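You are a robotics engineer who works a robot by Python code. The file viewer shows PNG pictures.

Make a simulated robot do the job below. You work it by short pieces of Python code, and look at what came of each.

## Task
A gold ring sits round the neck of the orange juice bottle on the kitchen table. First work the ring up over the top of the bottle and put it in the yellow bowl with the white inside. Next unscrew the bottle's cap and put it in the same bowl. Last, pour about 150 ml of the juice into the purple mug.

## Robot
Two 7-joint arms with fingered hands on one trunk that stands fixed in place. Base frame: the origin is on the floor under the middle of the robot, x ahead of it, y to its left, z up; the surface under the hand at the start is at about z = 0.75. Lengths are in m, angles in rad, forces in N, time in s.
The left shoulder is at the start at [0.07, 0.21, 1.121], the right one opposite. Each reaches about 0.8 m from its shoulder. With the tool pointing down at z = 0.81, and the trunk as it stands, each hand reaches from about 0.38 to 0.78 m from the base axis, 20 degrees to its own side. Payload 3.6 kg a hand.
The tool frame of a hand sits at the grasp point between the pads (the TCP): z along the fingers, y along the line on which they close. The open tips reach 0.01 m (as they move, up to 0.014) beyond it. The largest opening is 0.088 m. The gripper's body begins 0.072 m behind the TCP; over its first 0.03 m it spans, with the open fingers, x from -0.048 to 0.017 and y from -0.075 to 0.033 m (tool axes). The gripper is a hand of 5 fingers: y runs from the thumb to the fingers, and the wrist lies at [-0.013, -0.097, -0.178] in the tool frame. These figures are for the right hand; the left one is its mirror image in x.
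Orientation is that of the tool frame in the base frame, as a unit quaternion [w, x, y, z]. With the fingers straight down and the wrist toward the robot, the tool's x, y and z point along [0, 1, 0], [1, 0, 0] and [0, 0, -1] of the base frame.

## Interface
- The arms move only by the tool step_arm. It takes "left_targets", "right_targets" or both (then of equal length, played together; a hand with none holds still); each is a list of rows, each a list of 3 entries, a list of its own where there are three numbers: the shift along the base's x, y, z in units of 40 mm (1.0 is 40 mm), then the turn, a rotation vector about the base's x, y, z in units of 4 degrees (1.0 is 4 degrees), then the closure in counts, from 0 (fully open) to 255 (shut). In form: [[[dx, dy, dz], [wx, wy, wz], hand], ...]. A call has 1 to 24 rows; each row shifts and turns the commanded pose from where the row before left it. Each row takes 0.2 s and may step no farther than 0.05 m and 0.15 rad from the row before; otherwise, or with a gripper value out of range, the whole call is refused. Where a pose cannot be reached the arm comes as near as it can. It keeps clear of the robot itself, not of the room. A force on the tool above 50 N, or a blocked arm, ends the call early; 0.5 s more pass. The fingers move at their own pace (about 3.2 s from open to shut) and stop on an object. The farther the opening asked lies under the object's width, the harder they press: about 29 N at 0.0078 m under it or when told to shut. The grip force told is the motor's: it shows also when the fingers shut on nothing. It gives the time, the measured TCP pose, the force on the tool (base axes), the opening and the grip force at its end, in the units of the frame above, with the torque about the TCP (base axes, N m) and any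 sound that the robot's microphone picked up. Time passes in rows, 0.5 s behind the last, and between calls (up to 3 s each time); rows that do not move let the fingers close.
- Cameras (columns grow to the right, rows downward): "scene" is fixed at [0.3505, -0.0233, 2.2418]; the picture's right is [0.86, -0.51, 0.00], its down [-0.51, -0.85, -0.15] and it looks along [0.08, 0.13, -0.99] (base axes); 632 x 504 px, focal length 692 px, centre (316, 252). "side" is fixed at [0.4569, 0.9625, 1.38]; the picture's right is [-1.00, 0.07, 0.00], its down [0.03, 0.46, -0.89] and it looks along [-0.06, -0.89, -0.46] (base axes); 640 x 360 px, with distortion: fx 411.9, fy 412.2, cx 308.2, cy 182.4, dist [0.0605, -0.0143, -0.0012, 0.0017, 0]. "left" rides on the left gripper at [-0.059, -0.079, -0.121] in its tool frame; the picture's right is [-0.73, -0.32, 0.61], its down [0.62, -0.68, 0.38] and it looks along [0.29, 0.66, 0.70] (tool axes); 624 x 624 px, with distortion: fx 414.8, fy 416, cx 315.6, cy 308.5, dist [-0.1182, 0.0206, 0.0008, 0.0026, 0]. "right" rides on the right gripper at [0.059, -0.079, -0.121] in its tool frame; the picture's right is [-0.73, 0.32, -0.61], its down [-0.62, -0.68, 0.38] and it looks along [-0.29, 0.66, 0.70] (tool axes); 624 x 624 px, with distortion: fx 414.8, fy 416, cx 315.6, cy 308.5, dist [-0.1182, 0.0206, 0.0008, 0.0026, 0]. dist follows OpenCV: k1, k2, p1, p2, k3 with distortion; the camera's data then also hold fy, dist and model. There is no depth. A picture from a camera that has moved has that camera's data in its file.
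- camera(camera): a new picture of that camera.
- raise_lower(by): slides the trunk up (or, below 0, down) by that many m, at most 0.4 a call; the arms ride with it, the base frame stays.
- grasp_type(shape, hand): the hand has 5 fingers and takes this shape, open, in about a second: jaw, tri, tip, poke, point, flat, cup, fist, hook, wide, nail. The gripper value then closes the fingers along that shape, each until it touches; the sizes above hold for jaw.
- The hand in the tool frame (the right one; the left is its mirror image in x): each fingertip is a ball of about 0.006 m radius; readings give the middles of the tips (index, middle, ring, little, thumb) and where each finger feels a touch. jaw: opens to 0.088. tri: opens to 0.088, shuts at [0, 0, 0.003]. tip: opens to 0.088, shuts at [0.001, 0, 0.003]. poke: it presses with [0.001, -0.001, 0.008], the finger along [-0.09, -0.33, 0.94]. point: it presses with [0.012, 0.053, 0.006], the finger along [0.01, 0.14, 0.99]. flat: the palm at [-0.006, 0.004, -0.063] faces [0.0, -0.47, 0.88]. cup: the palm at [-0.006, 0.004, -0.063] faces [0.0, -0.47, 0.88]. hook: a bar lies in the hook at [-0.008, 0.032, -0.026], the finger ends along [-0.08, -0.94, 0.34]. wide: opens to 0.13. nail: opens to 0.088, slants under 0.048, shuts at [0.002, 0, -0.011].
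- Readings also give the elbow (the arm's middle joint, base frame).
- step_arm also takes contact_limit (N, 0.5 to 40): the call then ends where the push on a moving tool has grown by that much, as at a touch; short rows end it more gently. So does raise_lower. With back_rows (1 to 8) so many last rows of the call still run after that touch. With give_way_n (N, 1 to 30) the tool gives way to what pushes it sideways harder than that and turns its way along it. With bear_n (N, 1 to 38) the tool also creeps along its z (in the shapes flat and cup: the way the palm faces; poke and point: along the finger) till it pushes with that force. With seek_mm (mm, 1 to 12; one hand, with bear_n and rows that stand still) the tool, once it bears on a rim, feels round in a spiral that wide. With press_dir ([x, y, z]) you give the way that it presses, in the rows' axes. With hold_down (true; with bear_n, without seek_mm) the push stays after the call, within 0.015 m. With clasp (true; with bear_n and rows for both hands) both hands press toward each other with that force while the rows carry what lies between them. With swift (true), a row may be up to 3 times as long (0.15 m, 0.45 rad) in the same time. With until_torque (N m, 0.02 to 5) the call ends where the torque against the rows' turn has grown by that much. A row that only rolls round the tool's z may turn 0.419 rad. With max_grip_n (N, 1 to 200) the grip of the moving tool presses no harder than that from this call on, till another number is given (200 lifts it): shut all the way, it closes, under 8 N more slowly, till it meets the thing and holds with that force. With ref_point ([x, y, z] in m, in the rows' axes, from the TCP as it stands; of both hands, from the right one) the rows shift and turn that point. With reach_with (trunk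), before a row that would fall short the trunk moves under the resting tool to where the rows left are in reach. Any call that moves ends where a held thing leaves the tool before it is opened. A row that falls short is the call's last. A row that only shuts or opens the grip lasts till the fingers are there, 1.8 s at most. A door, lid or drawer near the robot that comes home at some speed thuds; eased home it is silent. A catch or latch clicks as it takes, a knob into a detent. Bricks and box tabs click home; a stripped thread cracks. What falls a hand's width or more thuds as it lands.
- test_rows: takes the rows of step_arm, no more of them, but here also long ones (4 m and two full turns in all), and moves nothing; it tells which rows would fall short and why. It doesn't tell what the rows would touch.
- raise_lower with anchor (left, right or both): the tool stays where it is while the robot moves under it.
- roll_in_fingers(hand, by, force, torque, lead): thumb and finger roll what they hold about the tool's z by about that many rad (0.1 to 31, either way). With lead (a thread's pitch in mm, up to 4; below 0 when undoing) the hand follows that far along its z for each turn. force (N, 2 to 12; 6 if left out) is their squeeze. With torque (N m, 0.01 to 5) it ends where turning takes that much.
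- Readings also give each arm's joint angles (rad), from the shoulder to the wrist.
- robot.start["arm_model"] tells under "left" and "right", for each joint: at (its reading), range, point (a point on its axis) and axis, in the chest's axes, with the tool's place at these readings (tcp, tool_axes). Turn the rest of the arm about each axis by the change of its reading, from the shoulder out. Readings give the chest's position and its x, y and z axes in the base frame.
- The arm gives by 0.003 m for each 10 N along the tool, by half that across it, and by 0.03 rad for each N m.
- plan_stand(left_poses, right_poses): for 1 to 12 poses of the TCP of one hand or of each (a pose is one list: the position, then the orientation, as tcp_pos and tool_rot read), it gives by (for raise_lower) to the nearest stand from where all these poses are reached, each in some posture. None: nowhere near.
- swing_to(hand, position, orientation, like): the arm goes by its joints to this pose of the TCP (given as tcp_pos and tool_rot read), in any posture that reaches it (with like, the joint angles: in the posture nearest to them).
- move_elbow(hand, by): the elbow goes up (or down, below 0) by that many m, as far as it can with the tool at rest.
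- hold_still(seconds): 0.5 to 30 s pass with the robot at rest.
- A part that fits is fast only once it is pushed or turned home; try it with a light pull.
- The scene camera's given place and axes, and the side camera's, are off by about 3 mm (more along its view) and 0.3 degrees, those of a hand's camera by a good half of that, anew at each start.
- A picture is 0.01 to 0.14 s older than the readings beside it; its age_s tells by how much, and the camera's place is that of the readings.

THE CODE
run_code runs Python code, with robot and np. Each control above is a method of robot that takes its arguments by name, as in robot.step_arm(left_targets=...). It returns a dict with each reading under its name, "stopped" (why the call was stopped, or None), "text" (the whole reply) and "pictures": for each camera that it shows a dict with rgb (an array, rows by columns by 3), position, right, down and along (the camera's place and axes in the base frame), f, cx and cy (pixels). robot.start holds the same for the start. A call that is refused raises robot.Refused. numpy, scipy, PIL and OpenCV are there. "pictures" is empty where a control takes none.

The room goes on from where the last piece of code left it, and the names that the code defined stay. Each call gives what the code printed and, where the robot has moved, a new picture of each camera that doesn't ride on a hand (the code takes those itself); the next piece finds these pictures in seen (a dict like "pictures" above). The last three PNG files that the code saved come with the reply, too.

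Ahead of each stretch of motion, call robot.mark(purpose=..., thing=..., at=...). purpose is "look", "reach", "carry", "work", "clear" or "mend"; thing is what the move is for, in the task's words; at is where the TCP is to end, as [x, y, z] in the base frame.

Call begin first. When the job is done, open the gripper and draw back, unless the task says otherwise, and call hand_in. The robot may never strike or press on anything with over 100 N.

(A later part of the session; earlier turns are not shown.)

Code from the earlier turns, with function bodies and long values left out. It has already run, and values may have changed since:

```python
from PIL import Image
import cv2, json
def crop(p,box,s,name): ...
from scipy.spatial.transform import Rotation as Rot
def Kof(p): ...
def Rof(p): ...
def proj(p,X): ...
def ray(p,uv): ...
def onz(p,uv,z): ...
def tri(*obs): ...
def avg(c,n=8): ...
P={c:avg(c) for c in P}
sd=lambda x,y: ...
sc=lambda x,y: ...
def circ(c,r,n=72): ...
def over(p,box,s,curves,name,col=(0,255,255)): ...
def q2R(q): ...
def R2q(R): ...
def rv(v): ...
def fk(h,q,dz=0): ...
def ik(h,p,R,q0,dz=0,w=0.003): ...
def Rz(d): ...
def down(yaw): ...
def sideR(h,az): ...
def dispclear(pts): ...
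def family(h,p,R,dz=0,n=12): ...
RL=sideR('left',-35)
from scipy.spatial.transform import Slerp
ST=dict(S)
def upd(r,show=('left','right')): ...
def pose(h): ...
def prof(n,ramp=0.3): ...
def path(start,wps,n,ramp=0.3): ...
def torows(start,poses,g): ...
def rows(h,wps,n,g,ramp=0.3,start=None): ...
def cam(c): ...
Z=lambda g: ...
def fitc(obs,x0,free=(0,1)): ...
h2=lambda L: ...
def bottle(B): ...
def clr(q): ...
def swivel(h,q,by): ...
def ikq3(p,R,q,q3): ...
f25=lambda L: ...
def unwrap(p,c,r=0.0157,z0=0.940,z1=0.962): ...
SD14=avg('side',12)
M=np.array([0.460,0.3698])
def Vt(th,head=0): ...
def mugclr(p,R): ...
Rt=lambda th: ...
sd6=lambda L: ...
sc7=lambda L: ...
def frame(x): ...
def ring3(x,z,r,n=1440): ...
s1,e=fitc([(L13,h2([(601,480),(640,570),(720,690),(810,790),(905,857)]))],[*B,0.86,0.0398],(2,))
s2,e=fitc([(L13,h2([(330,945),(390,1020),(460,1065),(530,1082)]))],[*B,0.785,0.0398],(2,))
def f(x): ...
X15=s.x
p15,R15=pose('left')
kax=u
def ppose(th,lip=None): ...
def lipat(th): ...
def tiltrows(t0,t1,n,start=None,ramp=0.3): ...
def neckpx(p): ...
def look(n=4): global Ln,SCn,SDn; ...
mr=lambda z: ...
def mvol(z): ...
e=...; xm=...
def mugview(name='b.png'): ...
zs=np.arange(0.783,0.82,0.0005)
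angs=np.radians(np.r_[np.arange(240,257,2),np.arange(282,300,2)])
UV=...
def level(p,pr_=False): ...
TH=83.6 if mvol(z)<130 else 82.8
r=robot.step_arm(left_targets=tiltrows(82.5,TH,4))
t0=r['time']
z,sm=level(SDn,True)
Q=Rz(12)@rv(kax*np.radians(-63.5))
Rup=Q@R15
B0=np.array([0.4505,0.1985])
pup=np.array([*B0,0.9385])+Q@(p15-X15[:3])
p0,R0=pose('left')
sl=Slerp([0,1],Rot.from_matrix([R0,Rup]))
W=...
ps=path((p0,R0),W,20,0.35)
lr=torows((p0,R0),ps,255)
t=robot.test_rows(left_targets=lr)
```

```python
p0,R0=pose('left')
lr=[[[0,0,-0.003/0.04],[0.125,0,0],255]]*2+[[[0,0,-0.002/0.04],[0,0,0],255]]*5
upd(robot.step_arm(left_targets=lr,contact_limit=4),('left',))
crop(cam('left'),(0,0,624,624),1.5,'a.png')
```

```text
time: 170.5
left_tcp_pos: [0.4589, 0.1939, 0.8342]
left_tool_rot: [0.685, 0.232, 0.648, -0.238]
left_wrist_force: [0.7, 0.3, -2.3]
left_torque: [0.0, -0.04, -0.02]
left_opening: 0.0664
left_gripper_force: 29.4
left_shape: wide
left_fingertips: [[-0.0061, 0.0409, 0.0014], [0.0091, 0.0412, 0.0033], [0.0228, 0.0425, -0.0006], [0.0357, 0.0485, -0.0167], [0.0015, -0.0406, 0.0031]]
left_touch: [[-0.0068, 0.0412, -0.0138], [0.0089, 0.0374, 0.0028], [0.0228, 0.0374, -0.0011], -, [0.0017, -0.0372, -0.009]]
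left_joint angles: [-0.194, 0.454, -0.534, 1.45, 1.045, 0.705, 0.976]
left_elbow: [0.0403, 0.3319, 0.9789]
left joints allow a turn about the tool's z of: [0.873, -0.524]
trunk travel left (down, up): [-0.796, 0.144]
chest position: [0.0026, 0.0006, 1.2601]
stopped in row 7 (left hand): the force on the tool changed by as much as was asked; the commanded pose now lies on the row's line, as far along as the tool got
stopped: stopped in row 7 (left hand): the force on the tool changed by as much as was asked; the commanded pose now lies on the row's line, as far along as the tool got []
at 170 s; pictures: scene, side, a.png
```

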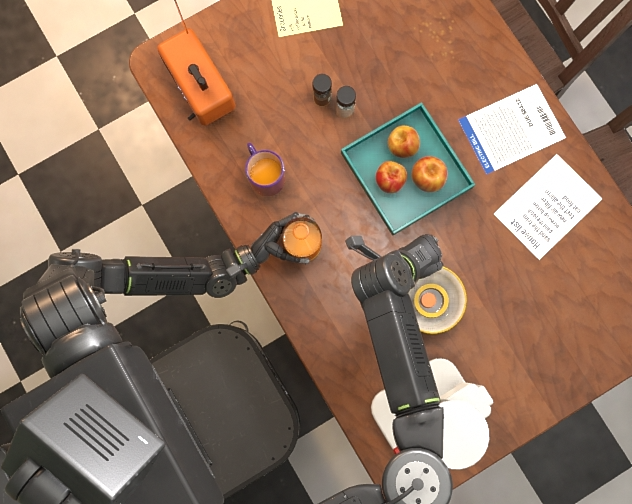

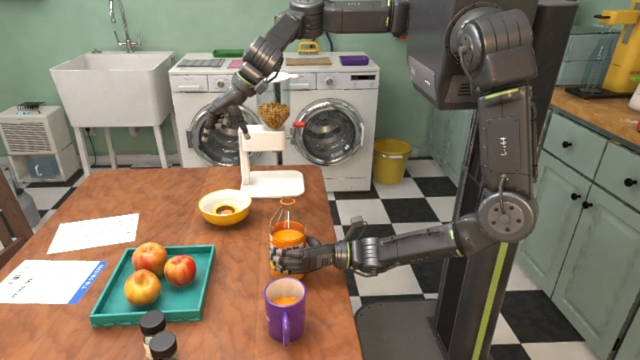

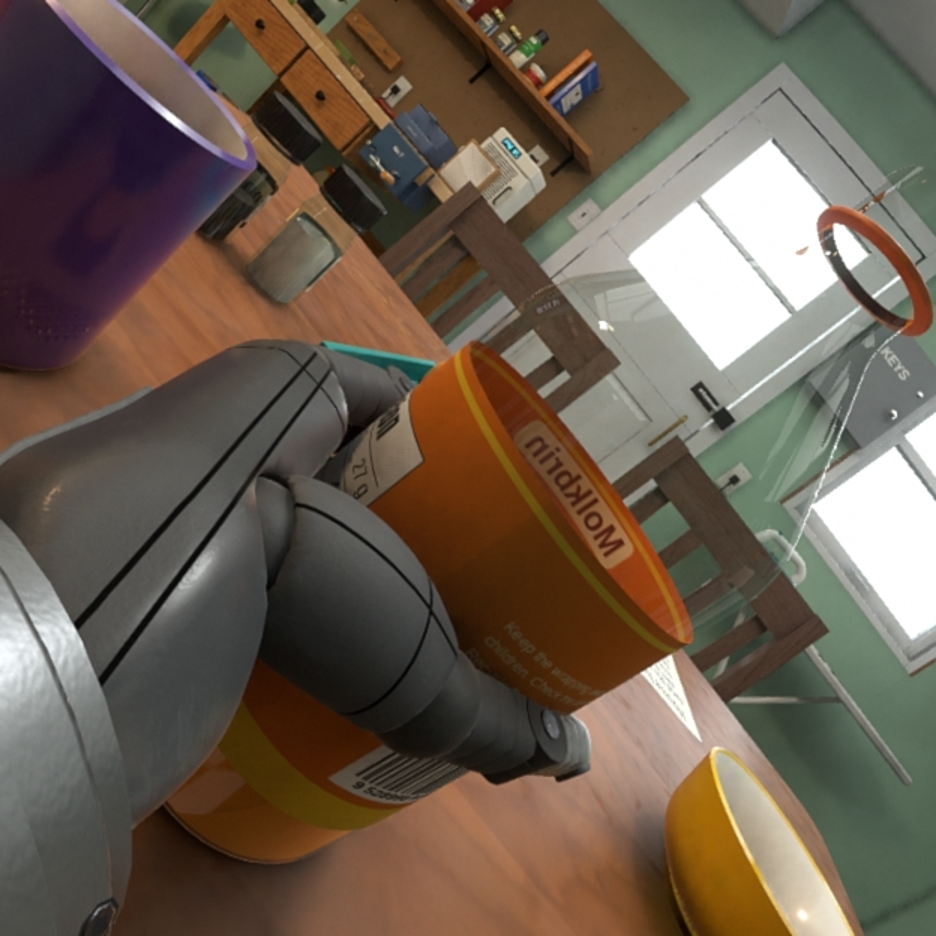

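```python
p0,R0=pose('left')
endp=np.array([0.335,0.245,0.90])
robot.mark(purpose='clear',thing='orange juice bottle',at=endp.tolist())
upd(robot.step_arm(left_targets=[[[0,0,-0.001/0.04],[0,0,0],255],Z(0),Z(0)]),('left',))
if ST['left_opening']>0.12:
    zt=np.r_[R0[:2,2],0]
    upd(robot.step_arm(left_targets=rows('left',[(p0-zt*0.06+[-0.006,-0.007,0.004],R0),(endp,RL)],12,0)))
SDf=avg('side',12);SCf=avg('scene',12);Lf=avg('left',4);Rf=avg('right',4)
z,sm=level(SDf);print('mug',z,mvol(z))
Bf=np.array([0.4515,0.2005])
over(SDf,(250,180,330,320),8,[circ([*Bf,z],r,90)[45:] for z,r in [(0.9385,0.0165),(0.878,0.0385),(0.8455,0.0385)]],'a.png',(0,0,255))
Image.fromarray(np.hstack([Lf['rgb'],Rf['rgb']])).save('b.png')
Image.fromarray(np.hstack([cv2.resize(p['rgb'][10:490,150:510],None,fx=2,fy=2,interpolation=cv2.INTER_CUBIC) for p in (P['scene'],SCf)])).save('c.png')
```

```text
time: 172.3
left_tcp_pos: [0.4593, 0.1939, 0.8335]
left_tool_rot: [0.685, 0.232, 0.648, -0.238]
left_wrist_force: [-0.2, -0.1, 0.2]
left_mean force: [-0.05, 0.05, -0.26]
left_torque: [0.01, -0.03, 0.02]
left_opening: 0.1289
left_gripper_force: 0.1
left_shape: wide
left_fingertips: [[-0.0046, 0.0708, -0.0119], [0.0094, 0.0703, -0.0117], [0.0227, 0.0706, -0.0141], [0.0385, 0.0652, -0.0325], [0.0003, -0.0698, -0.0135]]
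left_joint angles: [-0.19, 0.452, -0.536, 1.443, 1.044, 0.707, 0.977]
left_elbow: [0.0393, 0.3316, 0.979]
left joints allow a turn about the tool's z of: [0.873, -0.524]
trunk travel left (down, up): [-0.796, 0.144]
chest position: [0.0034, 0.0012, 1.2601]
stopped: None []
time: 175.1
left_tcp_pos: [0.3342, 0.2441, 0.9003]
left_tool_rot: [0.675, 0.21, 0.674, -0.215]
left_wrist_force: [0.1, -0.1, 0.4]
left_torque: [-0.02, -0.03, 0.03]
left_opening: 0.1287
left_gripper_force: 0.1
left_shape: wide
left_fingertips: [[-0.0046, 0.0708, -0.0119], [0.0094, 0.0703, -0.0117], [0.0227, 0.0706, -0.0141], [0.0385, 0.0652, -0.0325], [0.0003, -0.0698, -0.0135]]
left_joint angles: [-0.731, 0.635, -0.312, 1.962, 1.183, 0.752, 0.798]
left_elbow: [-0.0787, 0.3852, 1.0542]
right_tcp_pos: [0.5893, 0.0448, 1.0308]
right_tool_rot: [-0.002, 0.687, 0.727, 0.0]
right_wrist_force: [0.2, -0.2, 0.1]
right_torque: [-0.02, 0.0, -0.01]
right_opening: 0.0824
right_gripper_force: 0.1
right_shape: tip
right_fingertips: [[0.0006, 0.0492, 0.0025], [-0.0073, -0.003, -0.04], [-0.0209, -0.0063, -0.0466], [-0.0301, -0.0055, -0.052], [-0.0001, -0.0502, 0.001]]
right_joint angles: [1.595, 0.187, -1.766, 1.457, -2.171, 1.203, -1.747]
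right_elbow: [0.3793, -0.2379, 1.2641]
left joints allow a turn about the tool's z of: [1.571, -3.665]
trunk travel left (down, up): [-0.796, 0.144]
chest position: [0.0029, 0.0014, 1.2607]
stopped: None []
mug 0.7997499999999982 144.9634158810816
at 175 s; pictures: scene, side, a.png, b.png, c.png
```

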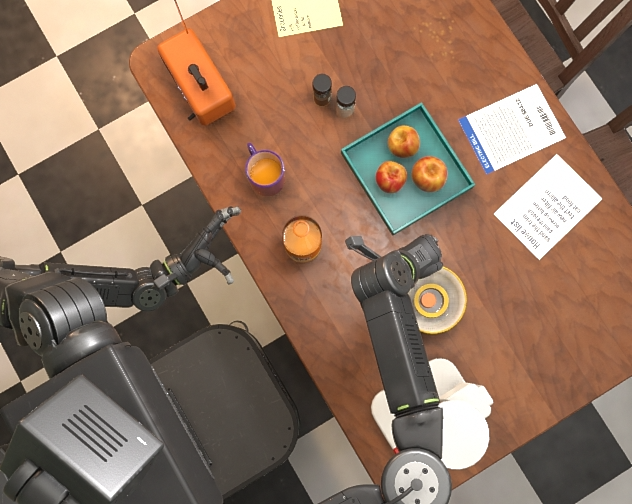

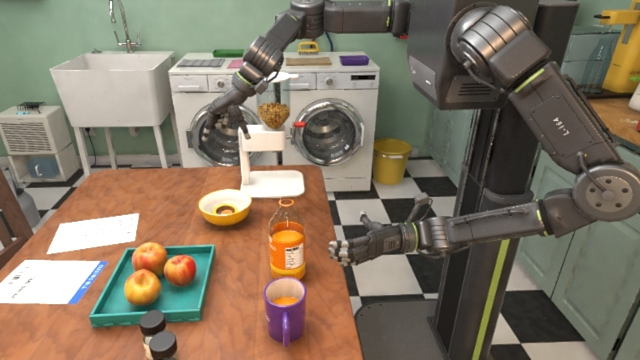

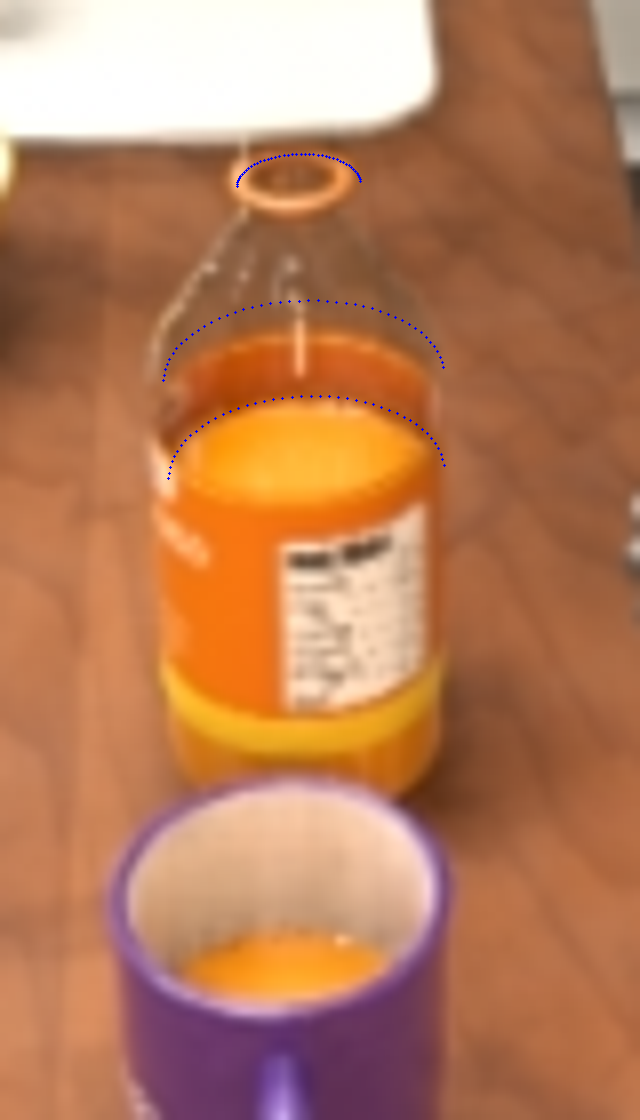

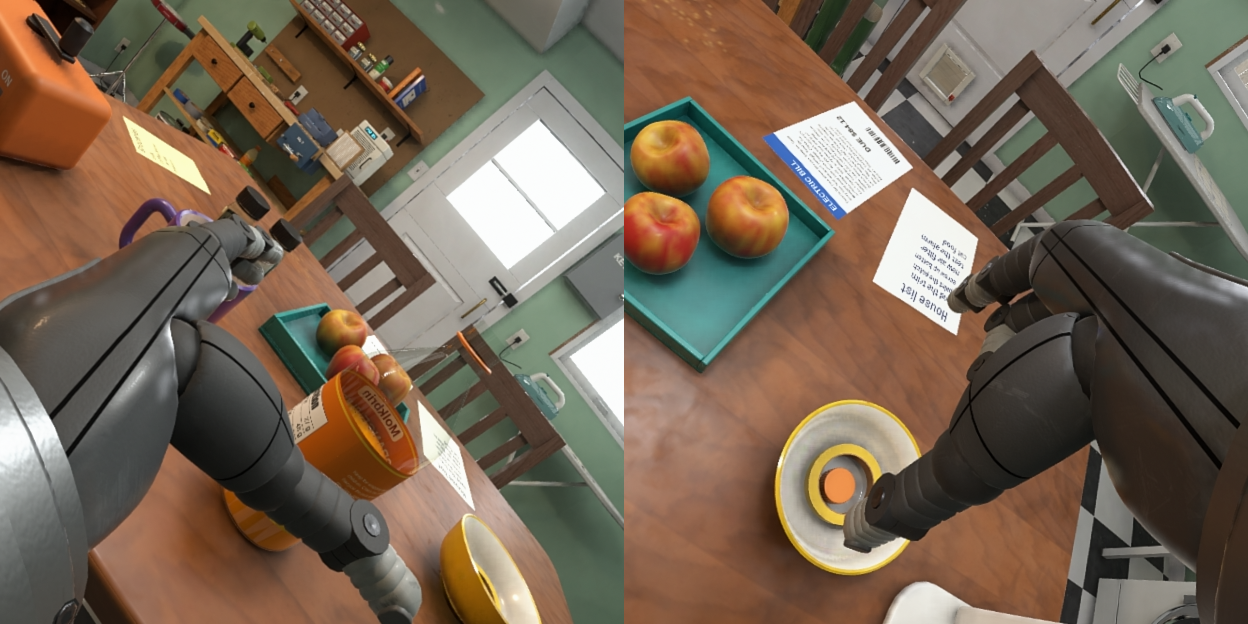

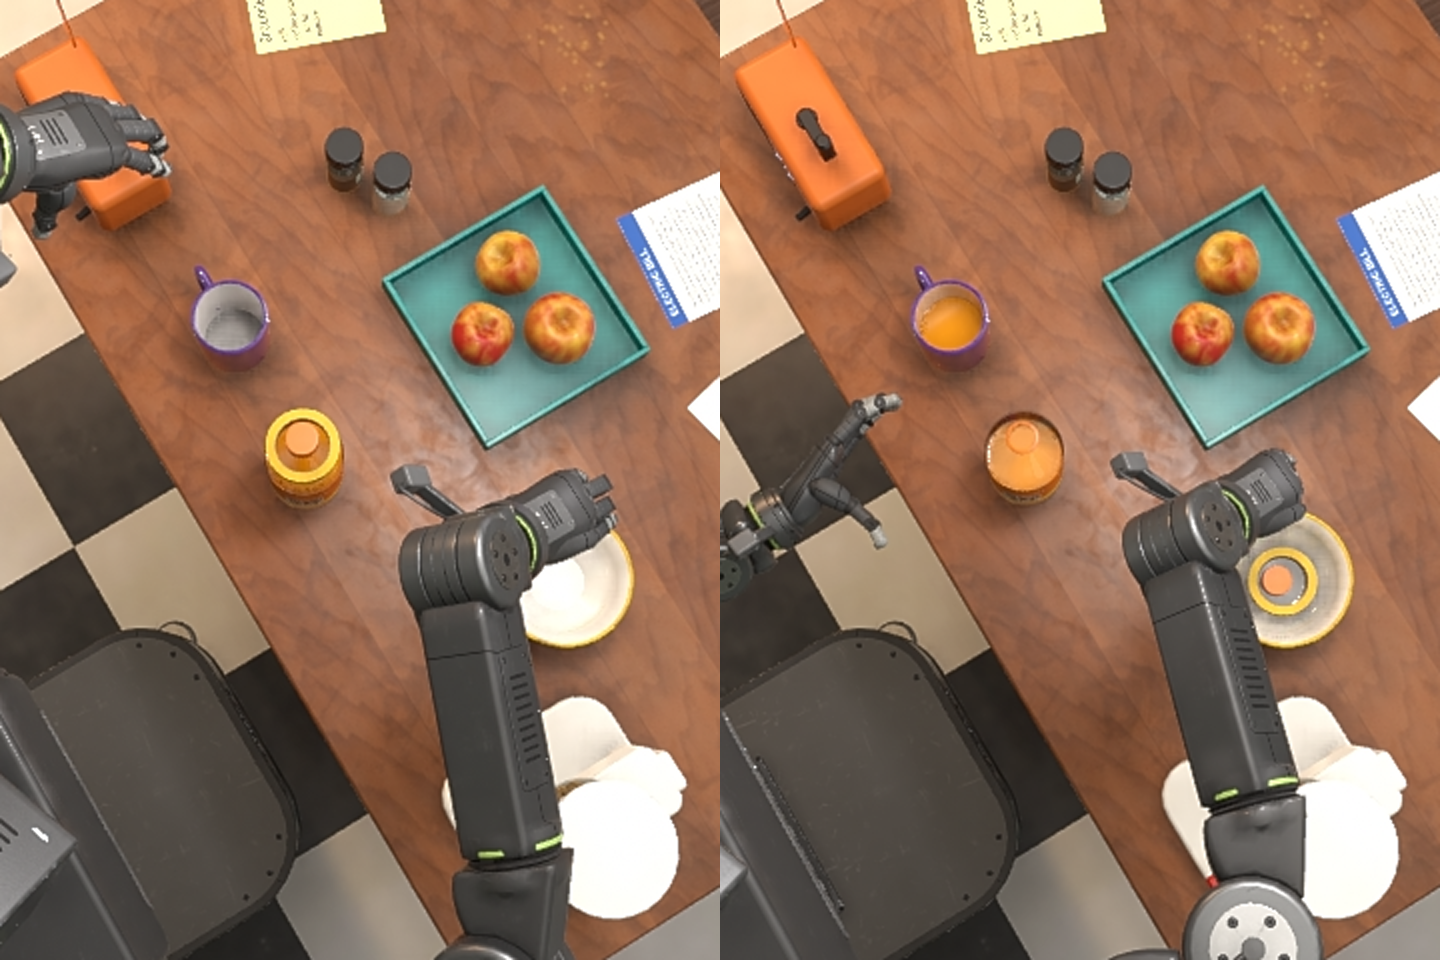

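Request:
hand_in()

```text
Handed in.
```

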